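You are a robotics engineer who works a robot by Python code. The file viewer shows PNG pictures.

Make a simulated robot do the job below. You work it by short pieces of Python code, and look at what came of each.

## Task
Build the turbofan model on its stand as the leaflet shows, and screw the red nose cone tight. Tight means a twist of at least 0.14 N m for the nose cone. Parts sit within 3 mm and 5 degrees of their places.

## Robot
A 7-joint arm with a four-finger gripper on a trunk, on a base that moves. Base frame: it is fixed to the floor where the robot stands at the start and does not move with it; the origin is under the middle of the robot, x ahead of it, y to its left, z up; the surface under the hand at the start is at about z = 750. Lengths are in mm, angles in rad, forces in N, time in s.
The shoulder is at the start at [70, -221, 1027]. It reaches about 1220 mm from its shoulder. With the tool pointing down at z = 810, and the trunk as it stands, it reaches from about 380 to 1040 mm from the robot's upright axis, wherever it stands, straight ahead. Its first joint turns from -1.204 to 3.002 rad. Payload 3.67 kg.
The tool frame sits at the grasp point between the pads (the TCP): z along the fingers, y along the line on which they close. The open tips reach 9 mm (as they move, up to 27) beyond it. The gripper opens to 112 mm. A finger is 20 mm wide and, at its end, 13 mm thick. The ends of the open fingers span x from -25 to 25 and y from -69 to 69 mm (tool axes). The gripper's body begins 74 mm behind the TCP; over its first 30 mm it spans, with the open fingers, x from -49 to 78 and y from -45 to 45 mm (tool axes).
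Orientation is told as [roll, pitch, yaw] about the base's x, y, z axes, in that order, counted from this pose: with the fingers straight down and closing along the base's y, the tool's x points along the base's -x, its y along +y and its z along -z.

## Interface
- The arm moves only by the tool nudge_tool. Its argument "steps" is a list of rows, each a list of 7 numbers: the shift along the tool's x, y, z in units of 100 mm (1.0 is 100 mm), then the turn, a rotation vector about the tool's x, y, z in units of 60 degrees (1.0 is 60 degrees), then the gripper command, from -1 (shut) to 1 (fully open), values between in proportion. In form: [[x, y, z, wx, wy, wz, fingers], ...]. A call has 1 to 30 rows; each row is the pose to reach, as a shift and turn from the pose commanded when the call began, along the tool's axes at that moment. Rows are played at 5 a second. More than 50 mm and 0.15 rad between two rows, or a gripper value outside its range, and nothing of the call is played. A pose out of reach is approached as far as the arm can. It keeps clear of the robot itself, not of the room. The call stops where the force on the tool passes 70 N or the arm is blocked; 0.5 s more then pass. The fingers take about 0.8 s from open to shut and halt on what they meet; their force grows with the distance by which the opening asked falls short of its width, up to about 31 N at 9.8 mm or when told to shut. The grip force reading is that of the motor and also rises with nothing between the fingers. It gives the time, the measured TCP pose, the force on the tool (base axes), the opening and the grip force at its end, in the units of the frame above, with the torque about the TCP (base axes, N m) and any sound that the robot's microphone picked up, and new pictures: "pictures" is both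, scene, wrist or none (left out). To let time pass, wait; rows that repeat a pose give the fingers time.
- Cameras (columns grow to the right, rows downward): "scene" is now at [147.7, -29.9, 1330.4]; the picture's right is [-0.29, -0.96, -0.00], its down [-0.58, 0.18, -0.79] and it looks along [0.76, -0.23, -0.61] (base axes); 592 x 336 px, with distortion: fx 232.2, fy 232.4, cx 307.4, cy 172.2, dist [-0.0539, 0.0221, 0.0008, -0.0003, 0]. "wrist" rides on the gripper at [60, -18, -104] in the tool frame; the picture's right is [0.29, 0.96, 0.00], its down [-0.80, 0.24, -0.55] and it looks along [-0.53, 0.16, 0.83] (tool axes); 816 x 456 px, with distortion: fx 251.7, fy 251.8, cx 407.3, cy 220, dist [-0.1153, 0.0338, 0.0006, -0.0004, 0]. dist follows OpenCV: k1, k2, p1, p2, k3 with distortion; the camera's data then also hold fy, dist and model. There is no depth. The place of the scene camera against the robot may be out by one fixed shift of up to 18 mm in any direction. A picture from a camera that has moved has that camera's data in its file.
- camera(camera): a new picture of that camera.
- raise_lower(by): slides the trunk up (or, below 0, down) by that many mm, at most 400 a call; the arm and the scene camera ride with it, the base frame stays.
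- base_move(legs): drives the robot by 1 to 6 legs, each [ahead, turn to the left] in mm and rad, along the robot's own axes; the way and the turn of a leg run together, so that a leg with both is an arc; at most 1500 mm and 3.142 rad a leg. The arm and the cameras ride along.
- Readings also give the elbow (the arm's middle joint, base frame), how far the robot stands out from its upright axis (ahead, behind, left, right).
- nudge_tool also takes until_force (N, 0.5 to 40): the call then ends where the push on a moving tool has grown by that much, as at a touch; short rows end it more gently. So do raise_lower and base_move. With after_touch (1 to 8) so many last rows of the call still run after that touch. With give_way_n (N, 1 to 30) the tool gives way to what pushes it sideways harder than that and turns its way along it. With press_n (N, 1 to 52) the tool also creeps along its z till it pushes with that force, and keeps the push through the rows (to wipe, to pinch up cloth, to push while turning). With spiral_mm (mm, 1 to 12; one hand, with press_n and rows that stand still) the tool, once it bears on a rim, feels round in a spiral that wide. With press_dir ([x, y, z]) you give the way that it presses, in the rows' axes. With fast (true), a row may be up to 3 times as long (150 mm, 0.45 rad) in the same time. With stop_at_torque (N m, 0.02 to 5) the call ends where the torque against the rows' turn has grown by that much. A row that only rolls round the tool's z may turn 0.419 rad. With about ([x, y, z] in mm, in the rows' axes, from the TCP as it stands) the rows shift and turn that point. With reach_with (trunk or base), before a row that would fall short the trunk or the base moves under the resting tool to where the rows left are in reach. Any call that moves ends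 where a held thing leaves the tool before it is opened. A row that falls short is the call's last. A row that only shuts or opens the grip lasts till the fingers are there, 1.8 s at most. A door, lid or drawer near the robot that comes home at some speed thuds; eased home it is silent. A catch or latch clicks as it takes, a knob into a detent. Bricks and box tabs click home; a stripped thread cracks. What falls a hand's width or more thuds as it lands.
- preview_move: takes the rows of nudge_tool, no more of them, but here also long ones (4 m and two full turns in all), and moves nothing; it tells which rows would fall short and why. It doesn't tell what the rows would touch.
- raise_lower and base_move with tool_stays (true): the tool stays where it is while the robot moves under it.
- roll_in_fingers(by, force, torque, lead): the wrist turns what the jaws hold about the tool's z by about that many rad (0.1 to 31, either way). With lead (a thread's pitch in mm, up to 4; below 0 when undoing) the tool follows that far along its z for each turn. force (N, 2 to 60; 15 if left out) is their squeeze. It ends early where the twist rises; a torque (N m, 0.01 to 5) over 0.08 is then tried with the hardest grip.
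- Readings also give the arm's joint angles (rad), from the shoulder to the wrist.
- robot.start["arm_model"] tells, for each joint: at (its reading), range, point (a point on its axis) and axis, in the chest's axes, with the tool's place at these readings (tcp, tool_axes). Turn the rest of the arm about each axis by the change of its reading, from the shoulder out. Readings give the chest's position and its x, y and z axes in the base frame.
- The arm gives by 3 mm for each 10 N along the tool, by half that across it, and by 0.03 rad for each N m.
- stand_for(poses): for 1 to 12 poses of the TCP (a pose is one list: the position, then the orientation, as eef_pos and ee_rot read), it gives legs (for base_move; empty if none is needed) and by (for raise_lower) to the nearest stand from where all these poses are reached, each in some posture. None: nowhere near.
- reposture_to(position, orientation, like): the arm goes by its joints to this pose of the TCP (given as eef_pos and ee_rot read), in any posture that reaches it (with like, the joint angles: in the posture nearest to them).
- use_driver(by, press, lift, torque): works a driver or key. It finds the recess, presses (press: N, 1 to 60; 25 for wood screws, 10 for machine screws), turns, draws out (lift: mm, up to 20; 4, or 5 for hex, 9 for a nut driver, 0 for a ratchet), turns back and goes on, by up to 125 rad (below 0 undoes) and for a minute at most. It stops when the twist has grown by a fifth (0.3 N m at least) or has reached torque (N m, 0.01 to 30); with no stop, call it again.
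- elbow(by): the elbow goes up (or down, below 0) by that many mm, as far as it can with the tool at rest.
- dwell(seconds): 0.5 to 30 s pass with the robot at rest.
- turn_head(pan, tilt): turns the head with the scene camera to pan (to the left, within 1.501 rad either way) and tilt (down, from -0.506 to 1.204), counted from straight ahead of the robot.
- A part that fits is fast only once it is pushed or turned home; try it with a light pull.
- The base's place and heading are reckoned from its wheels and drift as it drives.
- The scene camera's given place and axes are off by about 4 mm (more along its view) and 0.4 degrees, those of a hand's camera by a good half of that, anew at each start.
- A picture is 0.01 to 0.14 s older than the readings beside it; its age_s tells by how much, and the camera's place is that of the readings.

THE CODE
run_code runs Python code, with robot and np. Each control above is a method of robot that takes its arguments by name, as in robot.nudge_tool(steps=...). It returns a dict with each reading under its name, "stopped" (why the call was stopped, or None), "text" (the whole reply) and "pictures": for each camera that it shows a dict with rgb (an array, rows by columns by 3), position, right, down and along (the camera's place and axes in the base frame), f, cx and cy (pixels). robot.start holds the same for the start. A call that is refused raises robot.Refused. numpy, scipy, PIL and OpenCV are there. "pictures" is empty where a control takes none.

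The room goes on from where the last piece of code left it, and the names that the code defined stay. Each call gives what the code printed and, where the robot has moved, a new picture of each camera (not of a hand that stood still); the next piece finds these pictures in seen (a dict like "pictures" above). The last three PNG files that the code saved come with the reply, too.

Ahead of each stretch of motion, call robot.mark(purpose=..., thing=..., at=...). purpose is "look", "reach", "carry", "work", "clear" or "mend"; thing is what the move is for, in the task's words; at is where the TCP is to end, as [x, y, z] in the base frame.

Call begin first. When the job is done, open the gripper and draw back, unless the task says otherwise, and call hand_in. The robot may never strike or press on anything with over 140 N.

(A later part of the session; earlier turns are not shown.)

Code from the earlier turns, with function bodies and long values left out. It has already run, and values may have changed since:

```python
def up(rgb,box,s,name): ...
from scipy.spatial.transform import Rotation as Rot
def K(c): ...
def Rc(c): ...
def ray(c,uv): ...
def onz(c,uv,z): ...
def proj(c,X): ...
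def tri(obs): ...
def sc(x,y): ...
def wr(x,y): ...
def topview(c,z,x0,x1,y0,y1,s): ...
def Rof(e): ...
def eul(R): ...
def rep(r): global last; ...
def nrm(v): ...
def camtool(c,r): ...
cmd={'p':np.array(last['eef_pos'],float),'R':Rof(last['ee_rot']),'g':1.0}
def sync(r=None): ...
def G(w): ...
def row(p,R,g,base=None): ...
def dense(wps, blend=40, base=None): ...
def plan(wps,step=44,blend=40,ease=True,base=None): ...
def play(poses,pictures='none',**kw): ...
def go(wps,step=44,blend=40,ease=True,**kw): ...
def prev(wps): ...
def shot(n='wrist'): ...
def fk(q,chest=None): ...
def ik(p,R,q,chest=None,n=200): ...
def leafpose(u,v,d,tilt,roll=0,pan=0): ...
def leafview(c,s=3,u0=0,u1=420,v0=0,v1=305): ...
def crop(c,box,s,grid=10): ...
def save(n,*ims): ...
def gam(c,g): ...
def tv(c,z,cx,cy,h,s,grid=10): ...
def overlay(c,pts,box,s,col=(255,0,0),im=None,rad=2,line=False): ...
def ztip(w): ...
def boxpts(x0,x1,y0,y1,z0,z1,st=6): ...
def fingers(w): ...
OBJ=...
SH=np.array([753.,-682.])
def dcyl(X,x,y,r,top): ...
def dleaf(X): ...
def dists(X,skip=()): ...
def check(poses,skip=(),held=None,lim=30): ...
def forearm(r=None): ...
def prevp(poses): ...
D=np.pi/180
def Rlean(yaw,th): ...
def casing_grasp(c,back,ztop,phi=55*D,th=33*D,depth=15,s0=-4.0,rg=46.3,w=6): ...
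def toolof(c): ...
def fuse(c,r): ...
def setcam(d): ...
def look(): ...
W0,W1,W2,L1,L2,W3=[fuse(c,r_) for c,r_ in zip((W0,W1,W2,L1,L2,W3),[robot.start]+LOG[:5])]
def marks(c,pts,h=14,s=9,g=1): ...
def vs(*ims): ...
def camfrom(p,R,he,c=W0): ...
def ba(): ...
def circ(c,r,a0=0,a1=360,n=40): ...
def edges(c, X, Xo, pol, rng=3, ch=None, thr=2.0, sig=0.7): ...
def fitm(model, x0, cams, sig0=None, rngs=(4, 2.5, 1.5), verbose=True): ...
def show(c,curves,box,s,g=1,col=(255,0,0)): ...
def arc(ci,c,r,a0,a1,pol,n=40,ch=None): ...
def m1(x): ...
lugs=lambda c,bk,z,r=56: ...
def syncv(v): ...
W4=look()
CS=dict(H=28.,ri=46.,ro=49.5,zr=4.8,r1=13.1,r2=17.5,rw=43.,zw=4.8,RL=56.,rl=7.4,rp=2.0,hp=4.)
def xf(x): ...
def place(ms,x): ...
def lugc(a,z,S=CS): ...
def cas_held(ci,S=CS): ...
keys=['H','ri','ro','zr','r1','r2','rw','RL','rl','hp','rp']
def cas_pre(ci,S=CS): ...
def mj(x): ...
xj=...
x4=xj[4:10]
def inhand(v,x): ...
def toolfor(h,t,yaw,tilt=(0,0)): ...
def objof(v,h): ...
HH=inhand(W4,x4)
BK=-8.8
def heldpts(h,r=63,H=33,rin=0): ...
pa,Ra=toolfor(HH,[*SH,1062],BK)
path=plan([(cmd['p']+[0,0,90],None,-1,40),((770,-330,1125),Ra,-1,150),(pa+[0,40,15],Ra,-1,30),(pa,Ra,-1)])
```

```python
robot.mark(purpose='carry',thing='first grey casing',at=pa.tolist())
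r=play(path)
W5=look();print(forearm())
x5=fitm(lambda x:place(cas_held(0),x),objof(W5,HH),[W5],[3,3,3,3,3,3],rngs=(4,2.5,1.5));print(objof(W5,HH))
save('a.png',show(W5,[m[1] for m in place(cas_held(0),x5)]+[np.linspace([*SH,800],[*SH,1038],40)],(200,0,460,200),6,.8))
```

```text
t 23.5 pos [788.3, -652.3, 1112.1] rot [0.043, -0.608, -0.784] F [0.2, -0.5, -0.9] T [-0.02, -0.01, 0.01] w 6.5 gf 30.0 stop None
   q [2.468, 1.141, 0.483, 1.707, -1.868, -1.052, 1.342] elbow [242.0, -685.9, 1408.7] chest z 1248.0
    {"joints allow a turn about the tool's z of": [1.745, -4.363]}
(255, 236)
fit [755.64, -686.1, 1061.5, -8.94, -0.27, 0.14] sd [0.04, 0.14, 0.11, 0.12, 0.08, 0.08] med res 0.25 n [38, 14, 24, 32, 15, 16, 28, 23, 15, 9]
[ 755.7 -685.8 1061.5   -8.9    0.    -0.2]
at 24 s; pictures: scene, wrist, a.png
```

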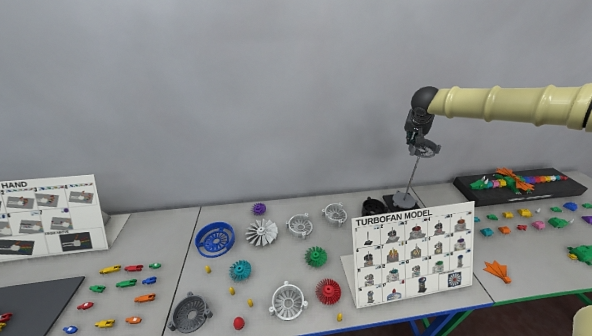

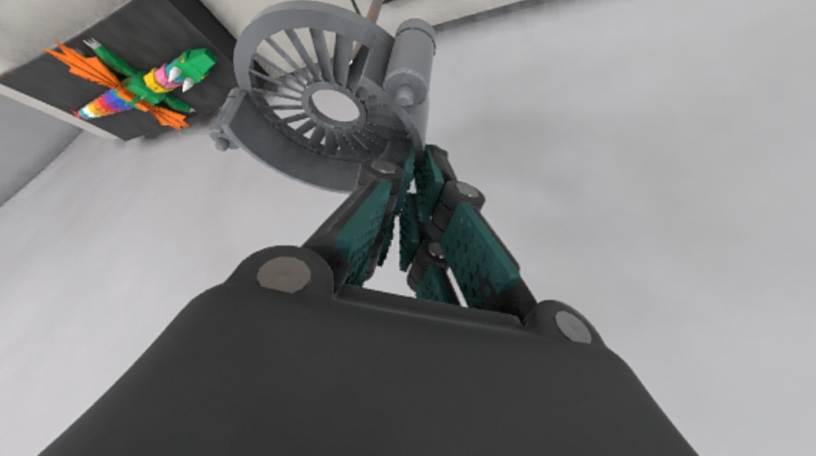

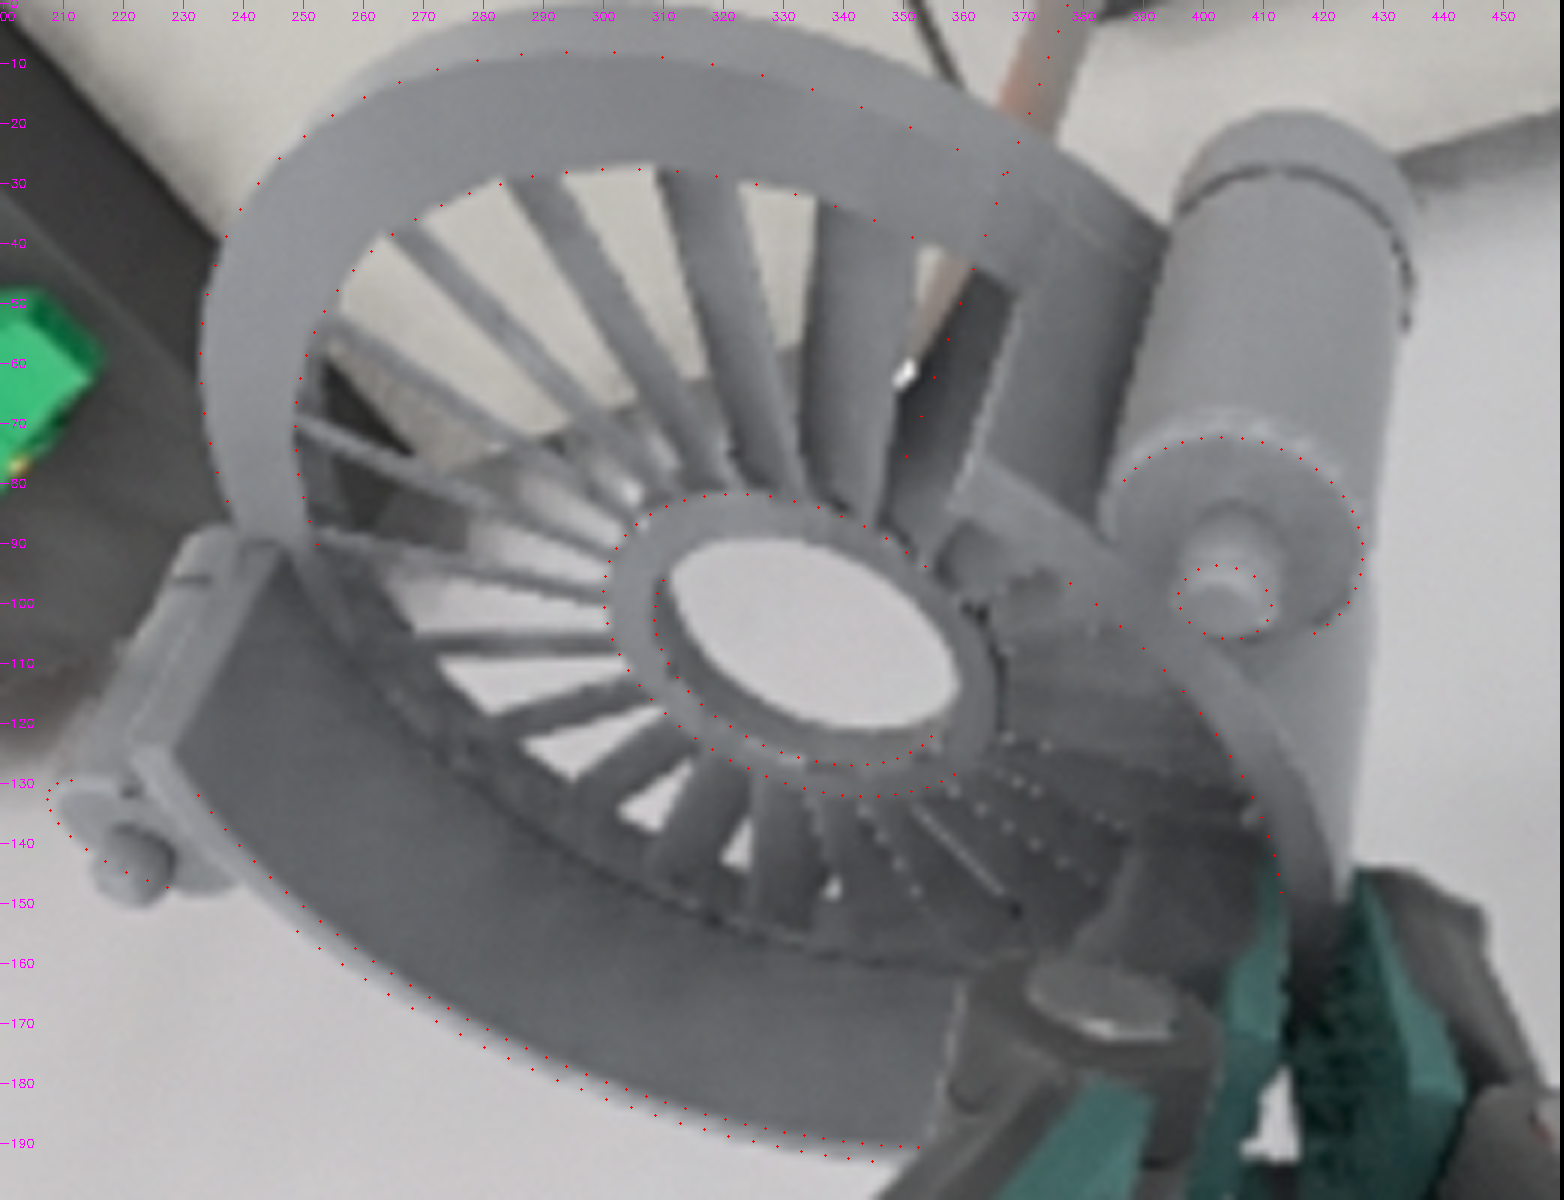

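```python
HH=inhand(W5,x5); syncv(W5)
pb,Rb=toolfor(HH,[*SH,1005],BK)
robot.mark(purpose='carry',thing='first grey casing',at=toolfor(HH,[*SH,795],BK)[0].tolist())
r=play(plan([(pb+[0,0,45],Rb,-1,5),(pb,Rb,-1)],step=20))
W6=look();print(forearm(),objof(W6,HH))
save('a.png',show(W6,[np.linspace([*SH,1010],[*SH,1038],8)],(280,80,380,190),12,1))
```

```text
t 25.2 pos [789.6, -647.6, 1054.8] rot [0.046, -0.607, -0.785] F [-0.3, 0.7, -0.5] T [0.02, -0.03, 0.03] w 6.5 gf 30.1 stop None
   q [2.386, 1.134, 0.473, 1.712, -1.929, -0.986, 1.417] elbow [257.4, -686.2, 1394.6] chest z 1246.8
    {"joints allow a turn about the tool's z of": [1.571, -4.538]}
(211, 188) [ 756.8 -681.1 1004.5   -8.9   -0.2    0. ]
at 25 s; pictures: scene, wrist, a.png
```

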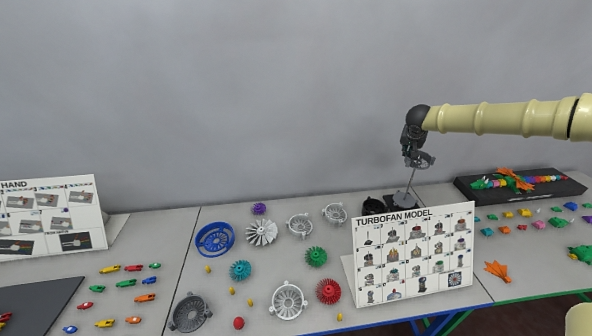

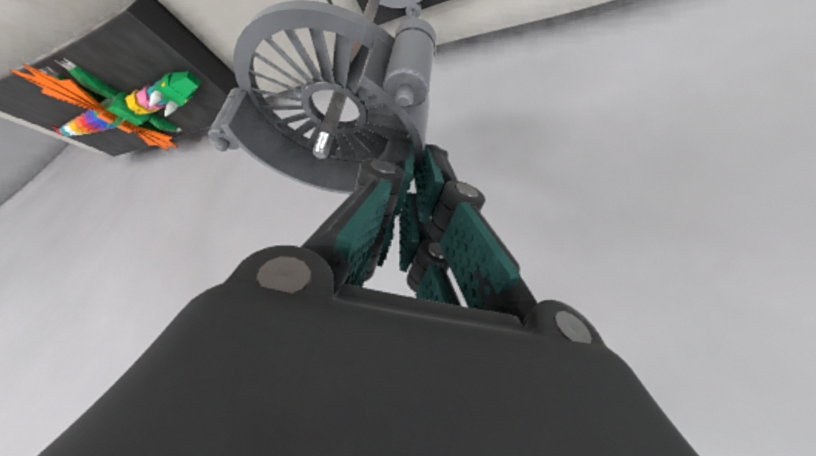

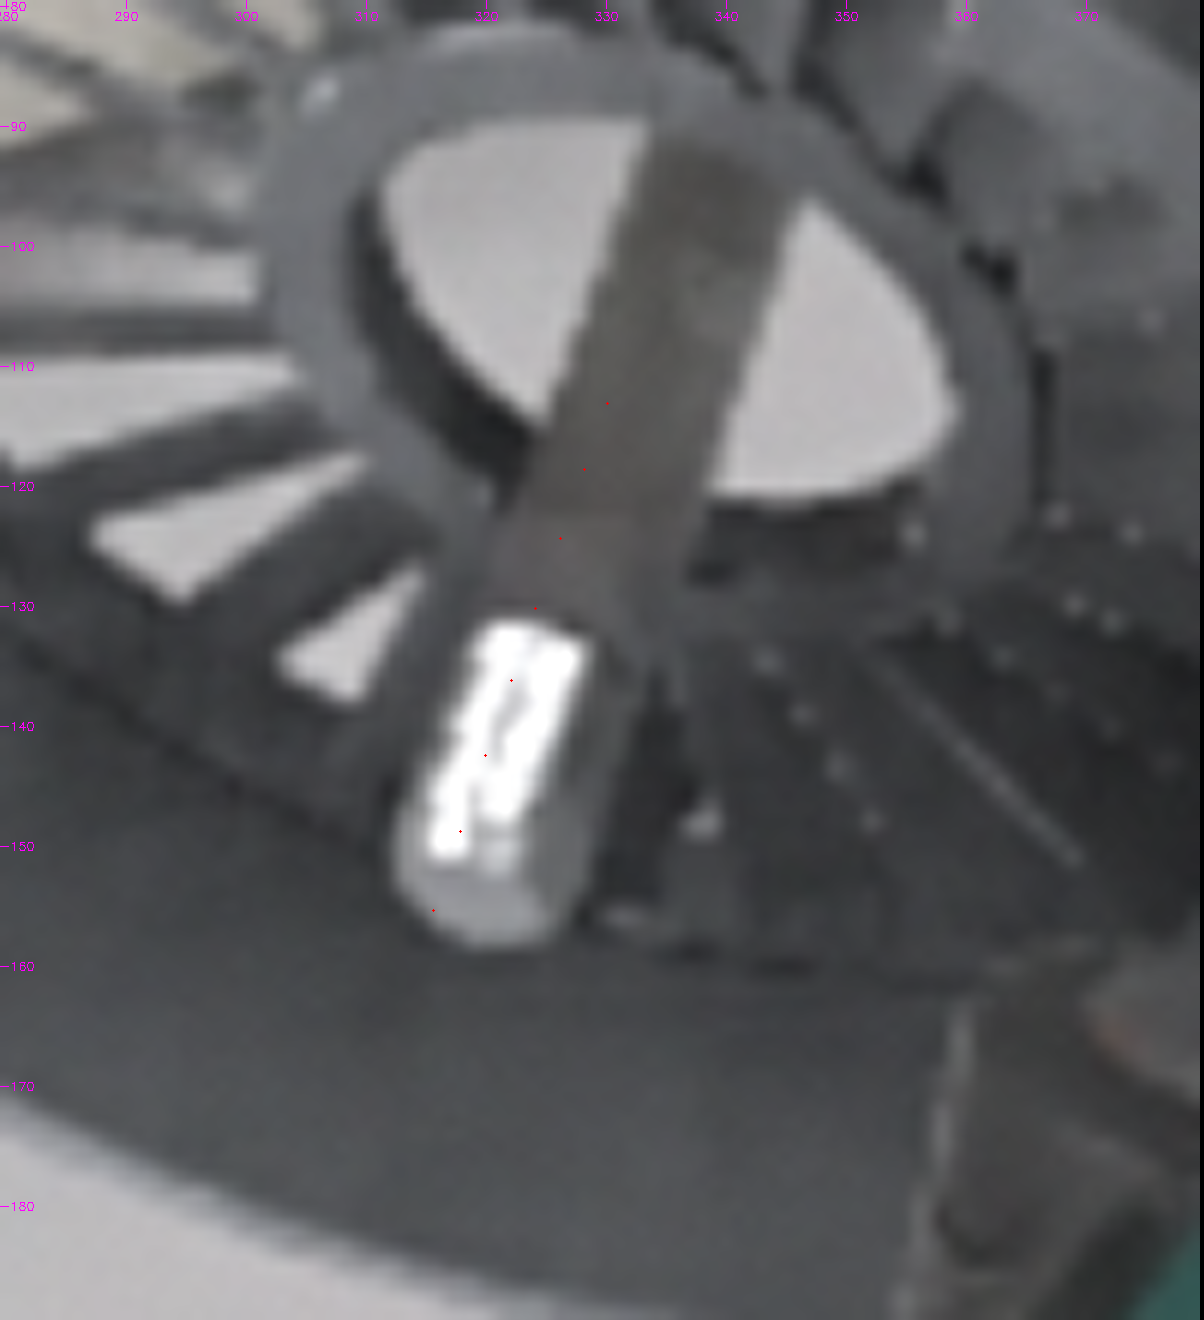

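```python
print('tip',*tri([(W6,(320.3,153.8)),(W2,(371.6,246.3)),(W1,(19,166))]))
pc=cmd['p']+[0,0,-150]
check([(pc,Rb,G(6.5)),(pc-[0,0,62],Rb,G(6.5))],lim=60)
r=play(plan([(pc,Rb,-1)],step=30))
W7=look();print(forearm(),objof(W7,HH))
save('a.png',crop(gam(W7,.8),(200,0,480,260),5))
```

```text
tip [ 757.2 -682.7 1035.8] [array([-2.2, -2.1]), array([-0. , -0.3]), array([0.4, 1.1])]
clear: {'table': (57, 1.0), 'shaft': (9, 0.0), 'stack': (9, 1.0), 'black': (47, 1.0)} wrist-shoulder 728 744 rows 2
t 26.9 pos [790.6, -647.6, 903.5] rot [0.042, -0.609, -0.783] F [-0.4, -0.2, -0.7] T [0.03, 0.0, -0.02] w 6.5 gf 30.1 stop None
   q [2.124, 1.075, 0.459, 1.66, -2.103, -0.798, 1.646] elbow [310.8, -669.1, 1356.1] chest z 1247.0
    {"joints allow a turn about the tool's z of": [1.396, -6.109]}
(104, 89) [ 758.1 -681.5  853.9   -8.9   -0.3    0.1]
at 27 s; pictures: scene, wrist, a.png
```

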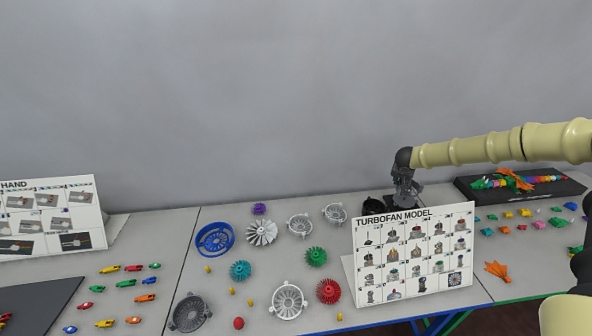

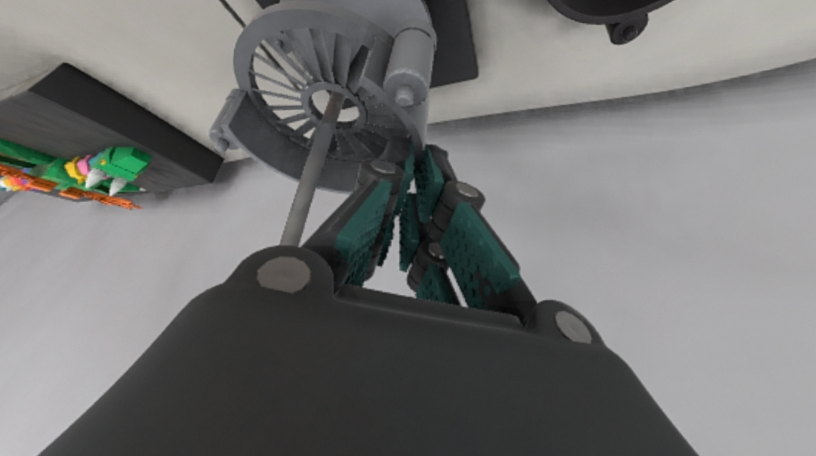

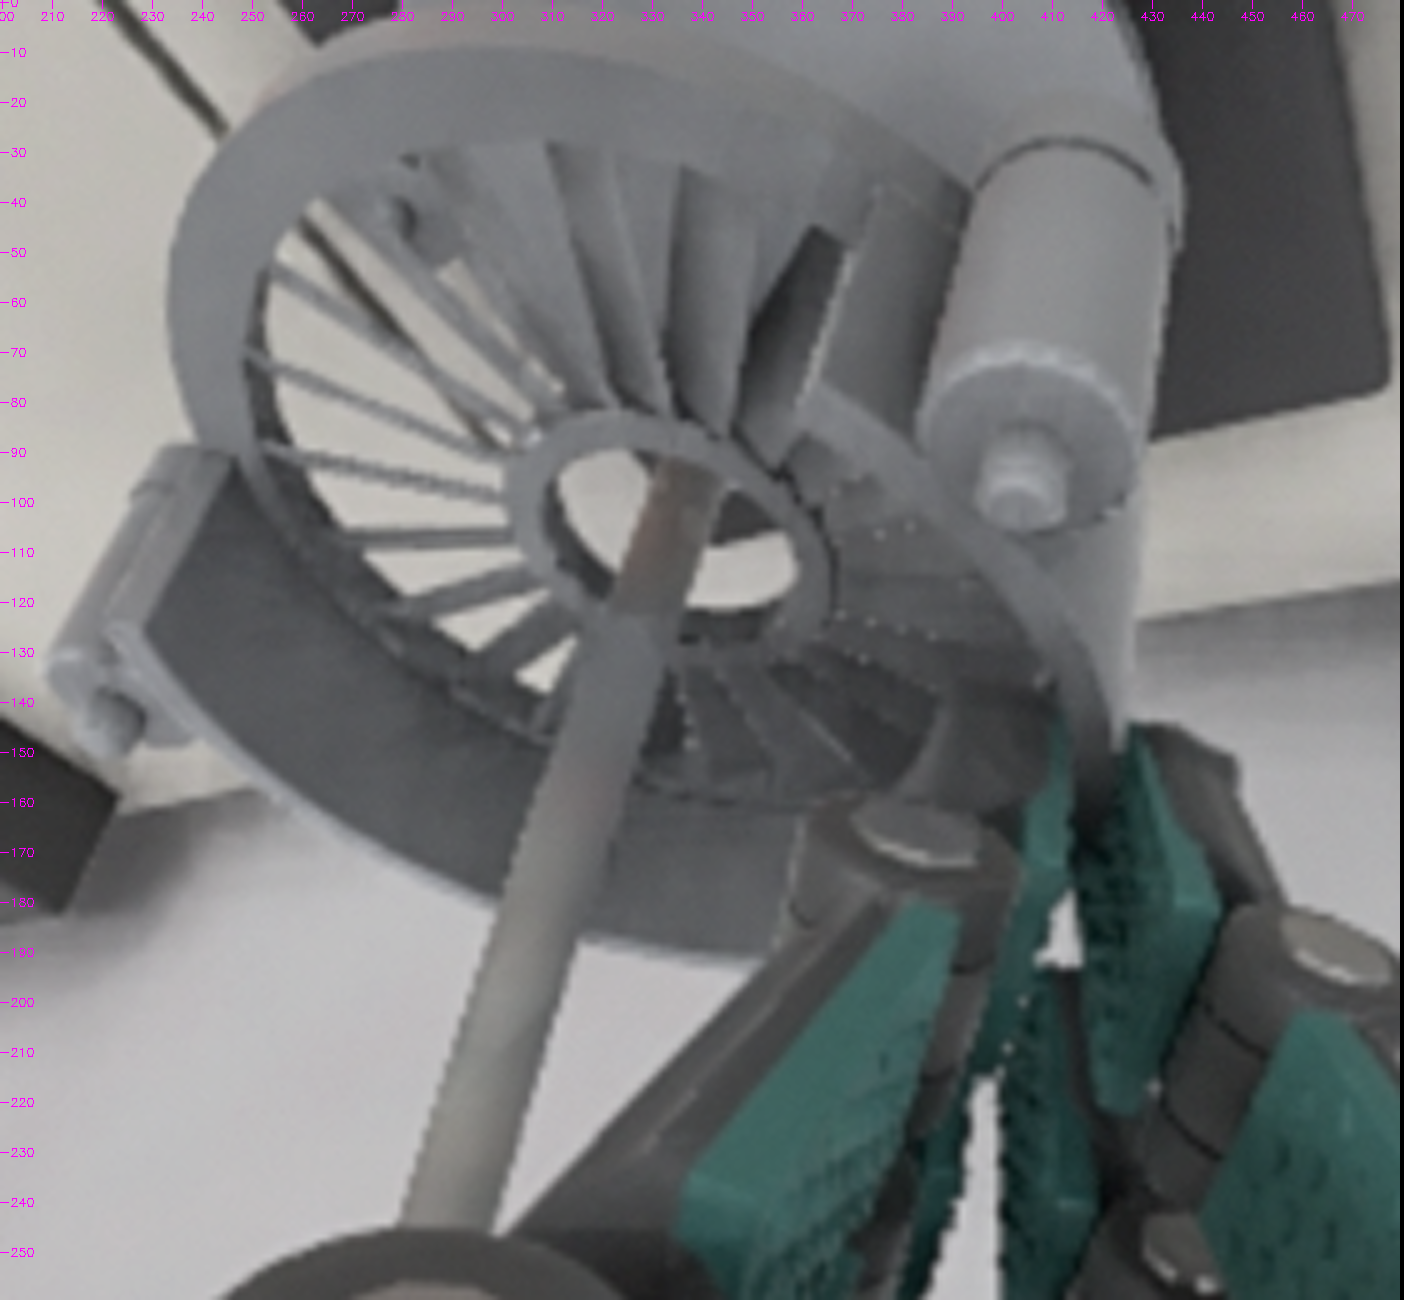

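```python
pd_=cmd['p']+[0,0,-40]
r=play(plan([(pd_,Rb,-1)],step=20))
W8=look();print(forearm(),objof(W8,HH))
def stand_curves(c,bk,z):
    o=[circ((c[0],c[1],z),50,0,360,90)]
    for l in lugs(c,bk,z,CS['RL']): o+=[circ(l,7.6,n=24),circ(l+[0,0,4.4],2.7,n=12)]
    return o
save('a.png',crop(gam(W8,1),(200,0,480,200),6))
save('b.png',show(W8,stand_curves(SH,BK,793),(200,0,480,200),6))
```

```text
t 27.7 pos [789.0, -646.8, 863.7] rot [0.042, -0.609, -0.783] F [0.8, 0.0, 0.4] T [0.05, 0.0, -0.03] w 6.5 gf 29.9 stop None
   q [2.04, 1.061, 0.48, 1.634, -2.154, -0.761, 1.705] elbow [325.6, -666.7, 1337.9] chest z 1247.0
    {"joints allow a turn about the tool's z of": [1.396, -6.109]}
(79, 83) [ 757.  -680.9  814.    -8.9   -0.3    0.1]
at 28 s; pictures: scene, wrist, a.png, b.png
```

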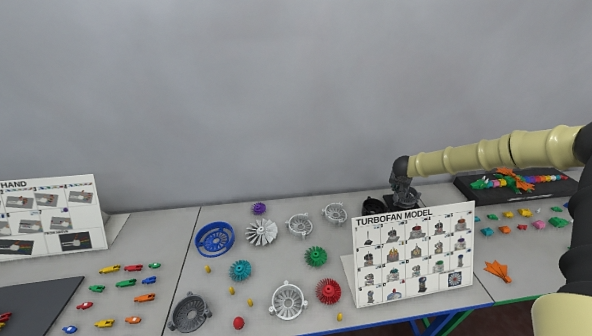

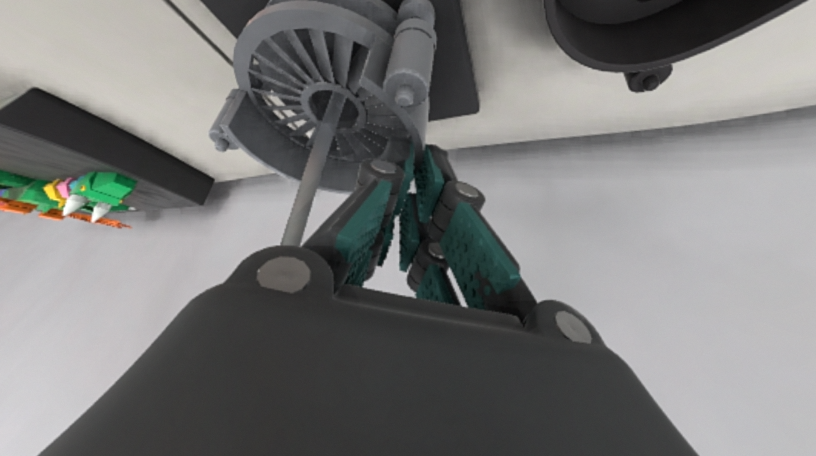

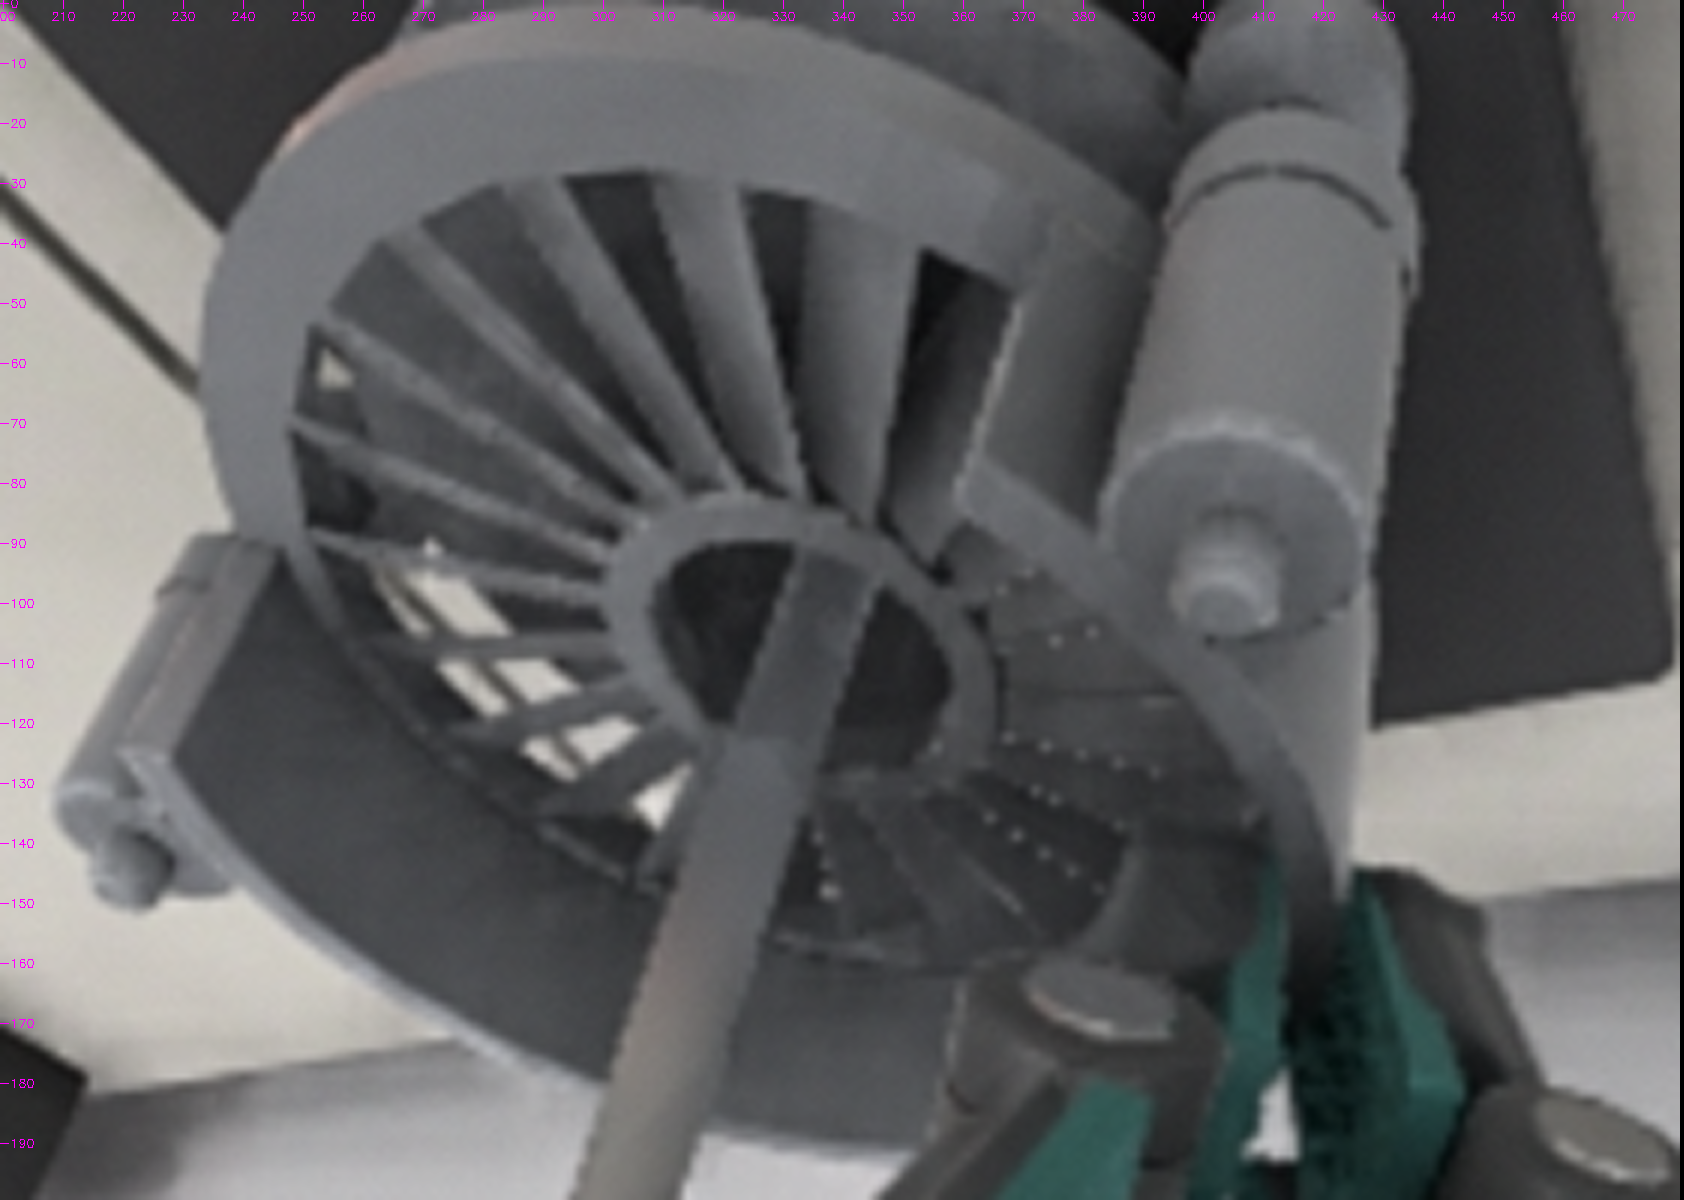

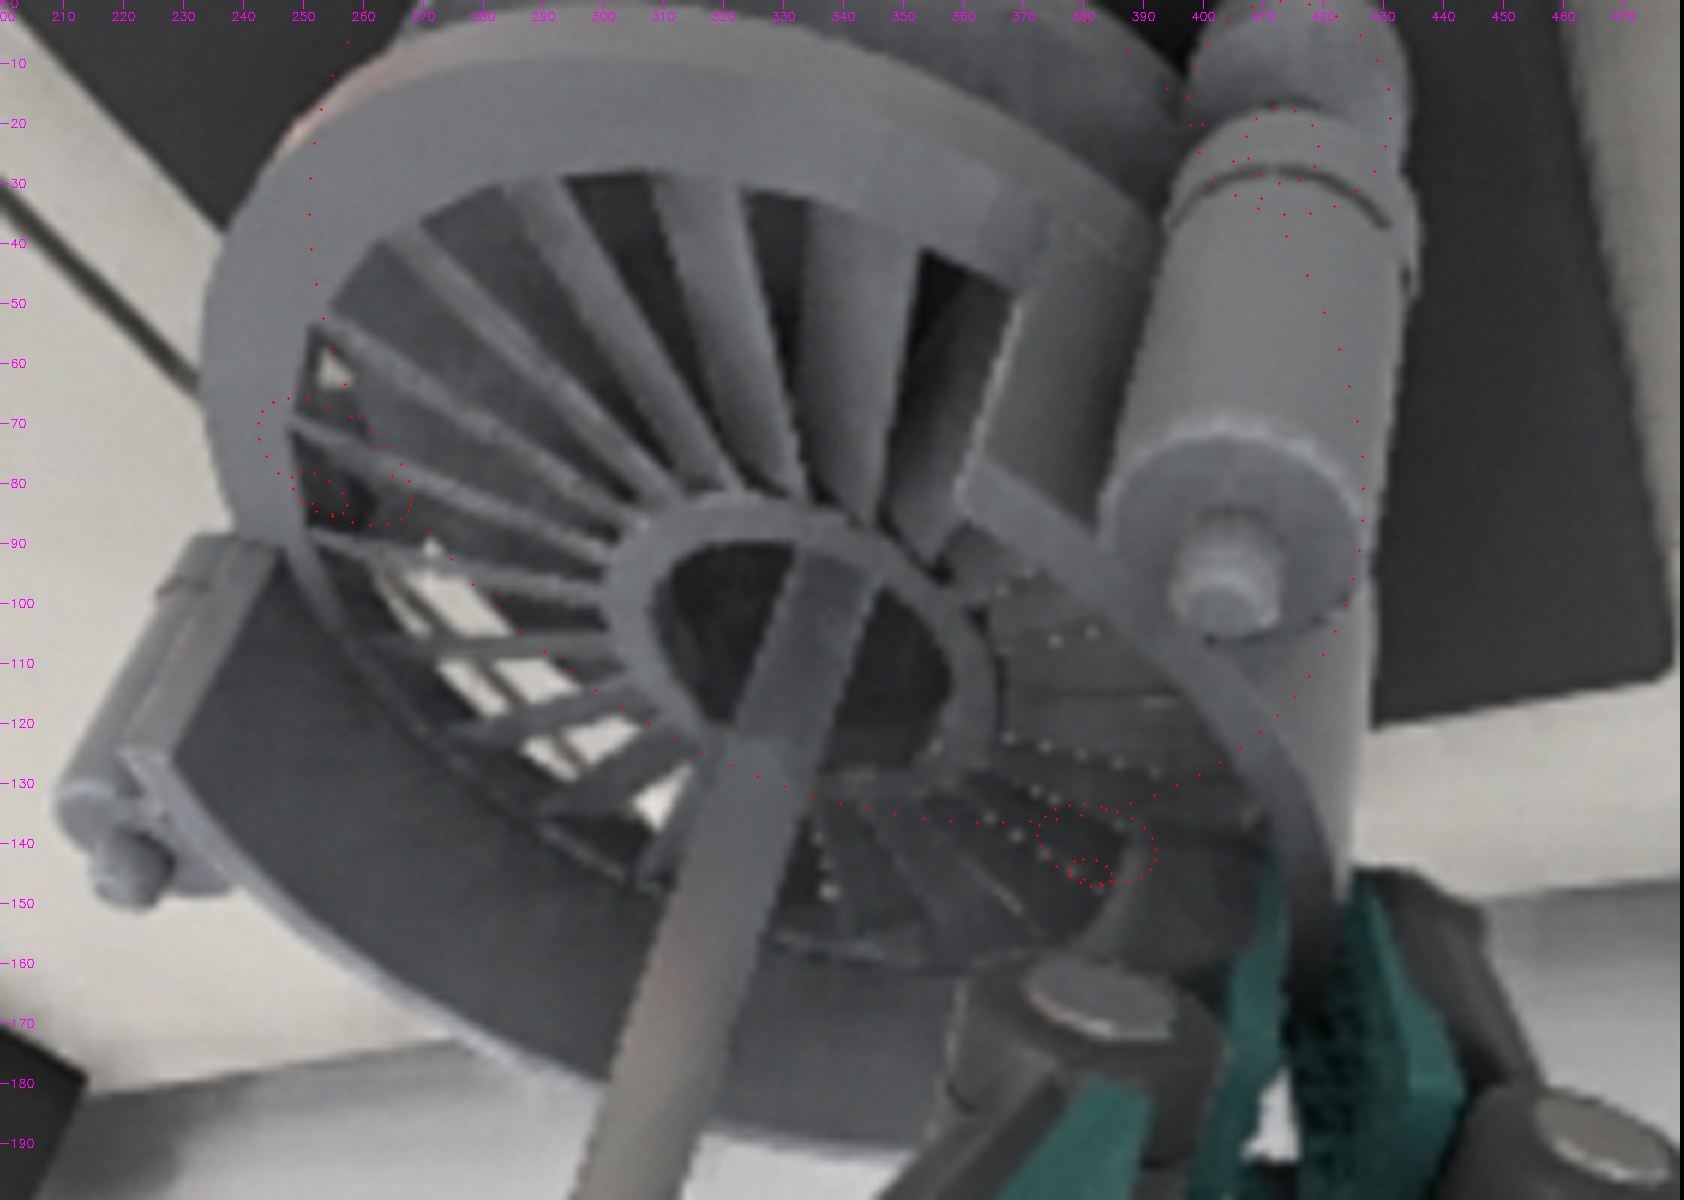

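```python
def sil(ci,cam,c,r,z0,z1,pol=(0,0),n=20,sides=(-1,1),ch=None):
    d=np.array(c[:2])-cam['position'][:2]; L=np.linalg.norm(d); d/=L; t=np.array([-d[1],d[0]]); o=[]
    a=r/L
    for s,pl in zip((-1,1),pol):
        if s not in sides: continue
        e=s*t*np.sqrt(1-a*a)-d*a
        X=np.c_[np.tile(np.array(c[:2])+r*e,(n,1)),np.linspace(z0,z1,n)]
        o.append((ci,X,X+np.r_[e*.5,0],pl,ch))
    return o
def seg(ci,a,b,out,pol,n=20,ch=None):
    X=np.linspace(a,b,n); return (ci,X,X+np.array(out)*.5,pol,ch)
def shift(ms,d): return [(m[0],m[1]+d,m[2]+d,*m[3:]) for m in ms]
def mstand(x):
    cx,cy,z,bk,hp,zp,Rd,rs,rl=x[:9]; d7=x[9:12]; d2=x[12:15]; P6=[cx,cy,0,bk,0,0]
    def plate(ci,edges_):
        o=[]
        for side,a,b in edges_:
            e={'b':np.array([1,0,0]),'l':np.array([0,1,0]),'f':np.array([-1,0,0]),'r':np.array([0,-1,0])}[side]; t=np.array([-e[1],e[0],0])
            o.append(seg(ci,e*hp+t*a+[0,0,zp],e*hp+t*b+[0,0,zp],e,1))
        return o
    a=place([arc(0,(0,0,z),Rd,121,137,-1,10),arc(0,(0,0,z),Rd,-97,-70,1,20),arc(0,(0,0,z),Rd,-128,-123,1,4),arc(0,lugc(110,z),rl,50,125,-1,10),arc(0,lugc(110,z),rl,195,235,-1,6)]+plate(0,[('b',35,62),('r',-75,-50)]),P6)+sil(0,W8,(cx,cy),rs,862,895,(1,1))
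    b=shift(place(plate(1,[('b',35,62),('r',-60,-25)])+[arc(1,(0,0,z),Rd,92,100,-1,4)],P6)+sil(1,W7,(cx,cy),rs,902,935,(1,1)),d7)
    c=shift(place([arc(2,(0,0,z),Rd,122,238,-1,40),arc(2,(0,0,z),Rd,12,98,-1,30),arc(2,(0,0,z),Rd,-98,-45,-1,20),arc(2,lugc(110,z),rl,40,180,-1,10)]+plate(2,[('b',30,62),('r',-62,-20),('r',25,62),('l',-62,62)]),P6),d2)
    return a+b+c
x0=[757,-681.5,794,-8.8,70,763,50,4,7.6,0,0,0,0,0,0]
xs=fitm(mstand,x0,[W8,W7,W2],[4,4,4,2,4,4,.3,.3,.2,1,1,1,2,2,2],rngs=(5,3,2,1.5))
ms=mstand(xs)
save('a.png',show(W8,[m[1] for m in ms if m[0]==0],(160,0,500,260),5))
save('b.png',show(W7,[m[1] for m in ms if m[0]==1],(160,0,500,260),3),show(W2,[m[1] for m in ms if m[0]==2],(330,90,445,205),7))
x8=fitm(lambda x:place(cas_held(0),x),objof(W8,HH),[W8],[1,1,1,1,1,1],rngs=(2.5,1.5))
```

```text
fit [757.57, -681.61, 794.57, -7.61, 69.89, 766.93, 50.67, 3.91, 8.4, 1.61, -2.46, -0.86, 0.81, -3.15, -3.54] sd [0.15, 0.22, 0.32, 0.08, 0.27, 0.42, 0.15, 0.02, 0.1, 0.18, 0.28, 0.38, 0.32, 0.27, 1.18] med res 0.01 n [3, 17, 3, 9, 4, 20, 5, 18, 18, 20, 3, 3, 19, 18, 40, 30, 20, 10, 20, 20, 20, 20]
fit [756.91, -680.33, 814.68, -8.26, -0.16, 0.32] sd [0.04, 0.13, 0.1, 0.12, 0.07, 0.09] med res 0.21 n [33, 15, 14, 38, 22, 29, 22, 21, 15, 11]
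at 28 s; pictures: a.png, b.png
```

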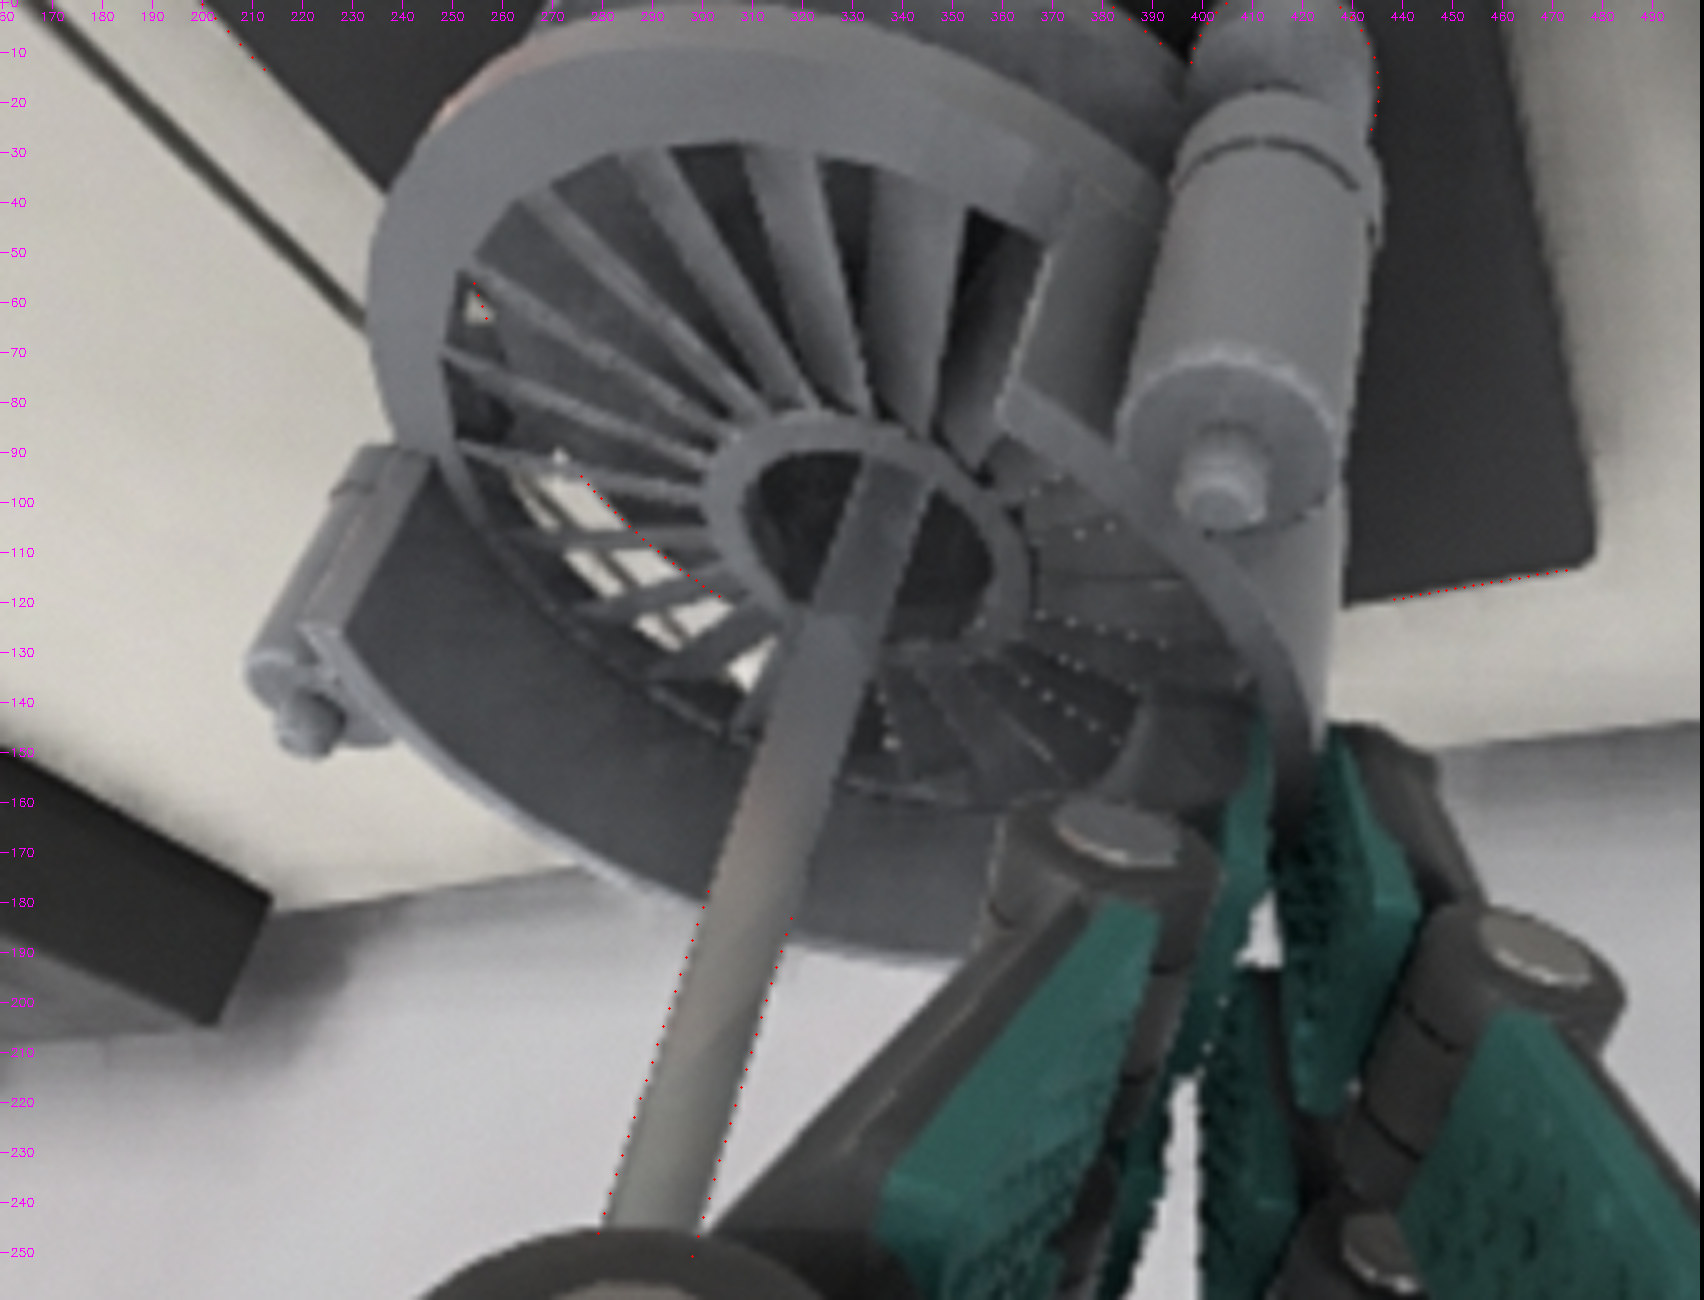

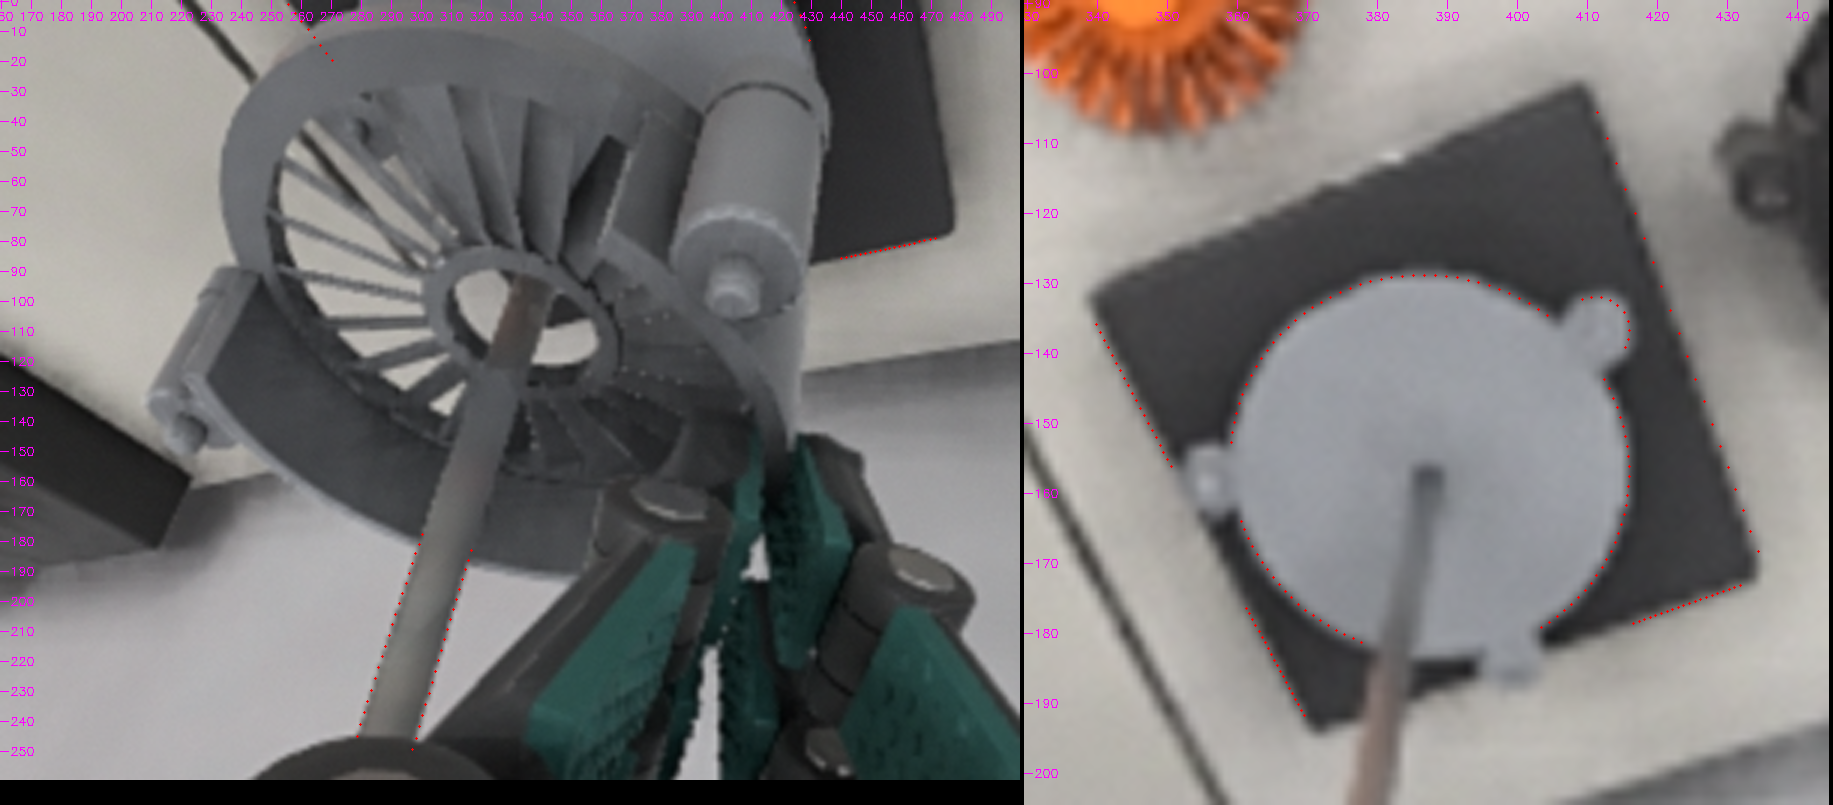

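```python
ST=np.array([757.6,-681.6,794.6]);BK=-7.7;SH[:]=ST[:2]
HH=inhand(W8,x8); syncv(W8)
p1,R1=toolfor(HH,ST+[0,0,9],BK); p2,_=toolfor(HH,ST+[0,0,-3],BK)
robot.mark(purpose='carry',thing='first grey casing',at=p2.tolist())
poses=[((cmd['p']+p1)/2,R1,-1),(p1,R1,-1)]+[(p1+(p2-p1)*u,R1,-1) for u in np.linspace(0,1,7)[1:]]
r=play(poses,until_force=4)
W9=look();print(objof(W9,HH))
x9=fitm(lambda x:place(cas_held(0),x),objof(W9,HH),[W9],[2,2,2,2,3,3],rngs=(4,2.5,1.5))
save('a.png',crop(gam(W9,.8),(200,0,480,200),6))
```

```text
t 29.5 pos [791.0, -647.2, 849.8] rot [0.056, -0.61, -0.776] F [-0.8, -0.4, -0.8] T [-0.01, -0.04, -0.01] w 6.5 gf 29.6 stop stopped in row 6: the force on the tool changed by as much as was asked; the commanded pose now lies on the row's line, as far along as the tool got
   q [2.011, 1.056, 0.482, 1.62, -2.18, -0.726, 1.724] elbow [326.4, -667.0, 1333.5] chest z 1246.9
    {"joints allow a turn about the tool's z of": [1.396, -6.109], 'stopped in row 6': "the force on the tool changed by as much as was asked; the commanded pose now lies on the row's line, as far along as the tool got"}
time: 29.5
eef_pos: [791.0, -647.2, 849.8]
ee_rot: [0.056, -0.61, -0.776]
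ft_force: [-0.8, -0.4, -0.8]
ft_torque: [-0.01, -0.04, -0.01]
grip_width: 6.5
finger_force: 29.6
joint angles: [2.011, 1.056, 0.482, 1.62, -2.18, -0.726, 1.724]
elbow: [326.4, -667.0, 1333.5]
joints allow a turn about the tool's z of: [1.396, -6.109]
trunk travel left (down, up): [-694.0, 146.0]
robot x, y, heading: [-0.3, -0.3, 0.002]
stands out: [827.0, 280.0, 300.0, 757.0]
chest position: [0.1, -0.7, 1246.9]
chest axes: [[1.0, 0.0, -0.0003], [0.0, 1.0, 0.0008], [0.0003, -0.0008, 1.0]]
head pan, tilt: [-0.293, 0.653]
stopped in row 6: the force on the tool changed by as much as was asked; the commanded pose now lies on the row's line, as far along as the tool got
[ 758.5 -681.8  799.7   -7.5    0.2   -0.1]
fit [758.45, -682.67, 799.99, -7.72, -0.56, 0.21] sd [0.04, 0.12, 0.1, 0.1, 0.07, 0.08] med res 0.24 n [34, 16, 16, 38, 23, 29, 25, 21, 16, 9]
at 29 s; pictures: scene, wrist, a.png
```

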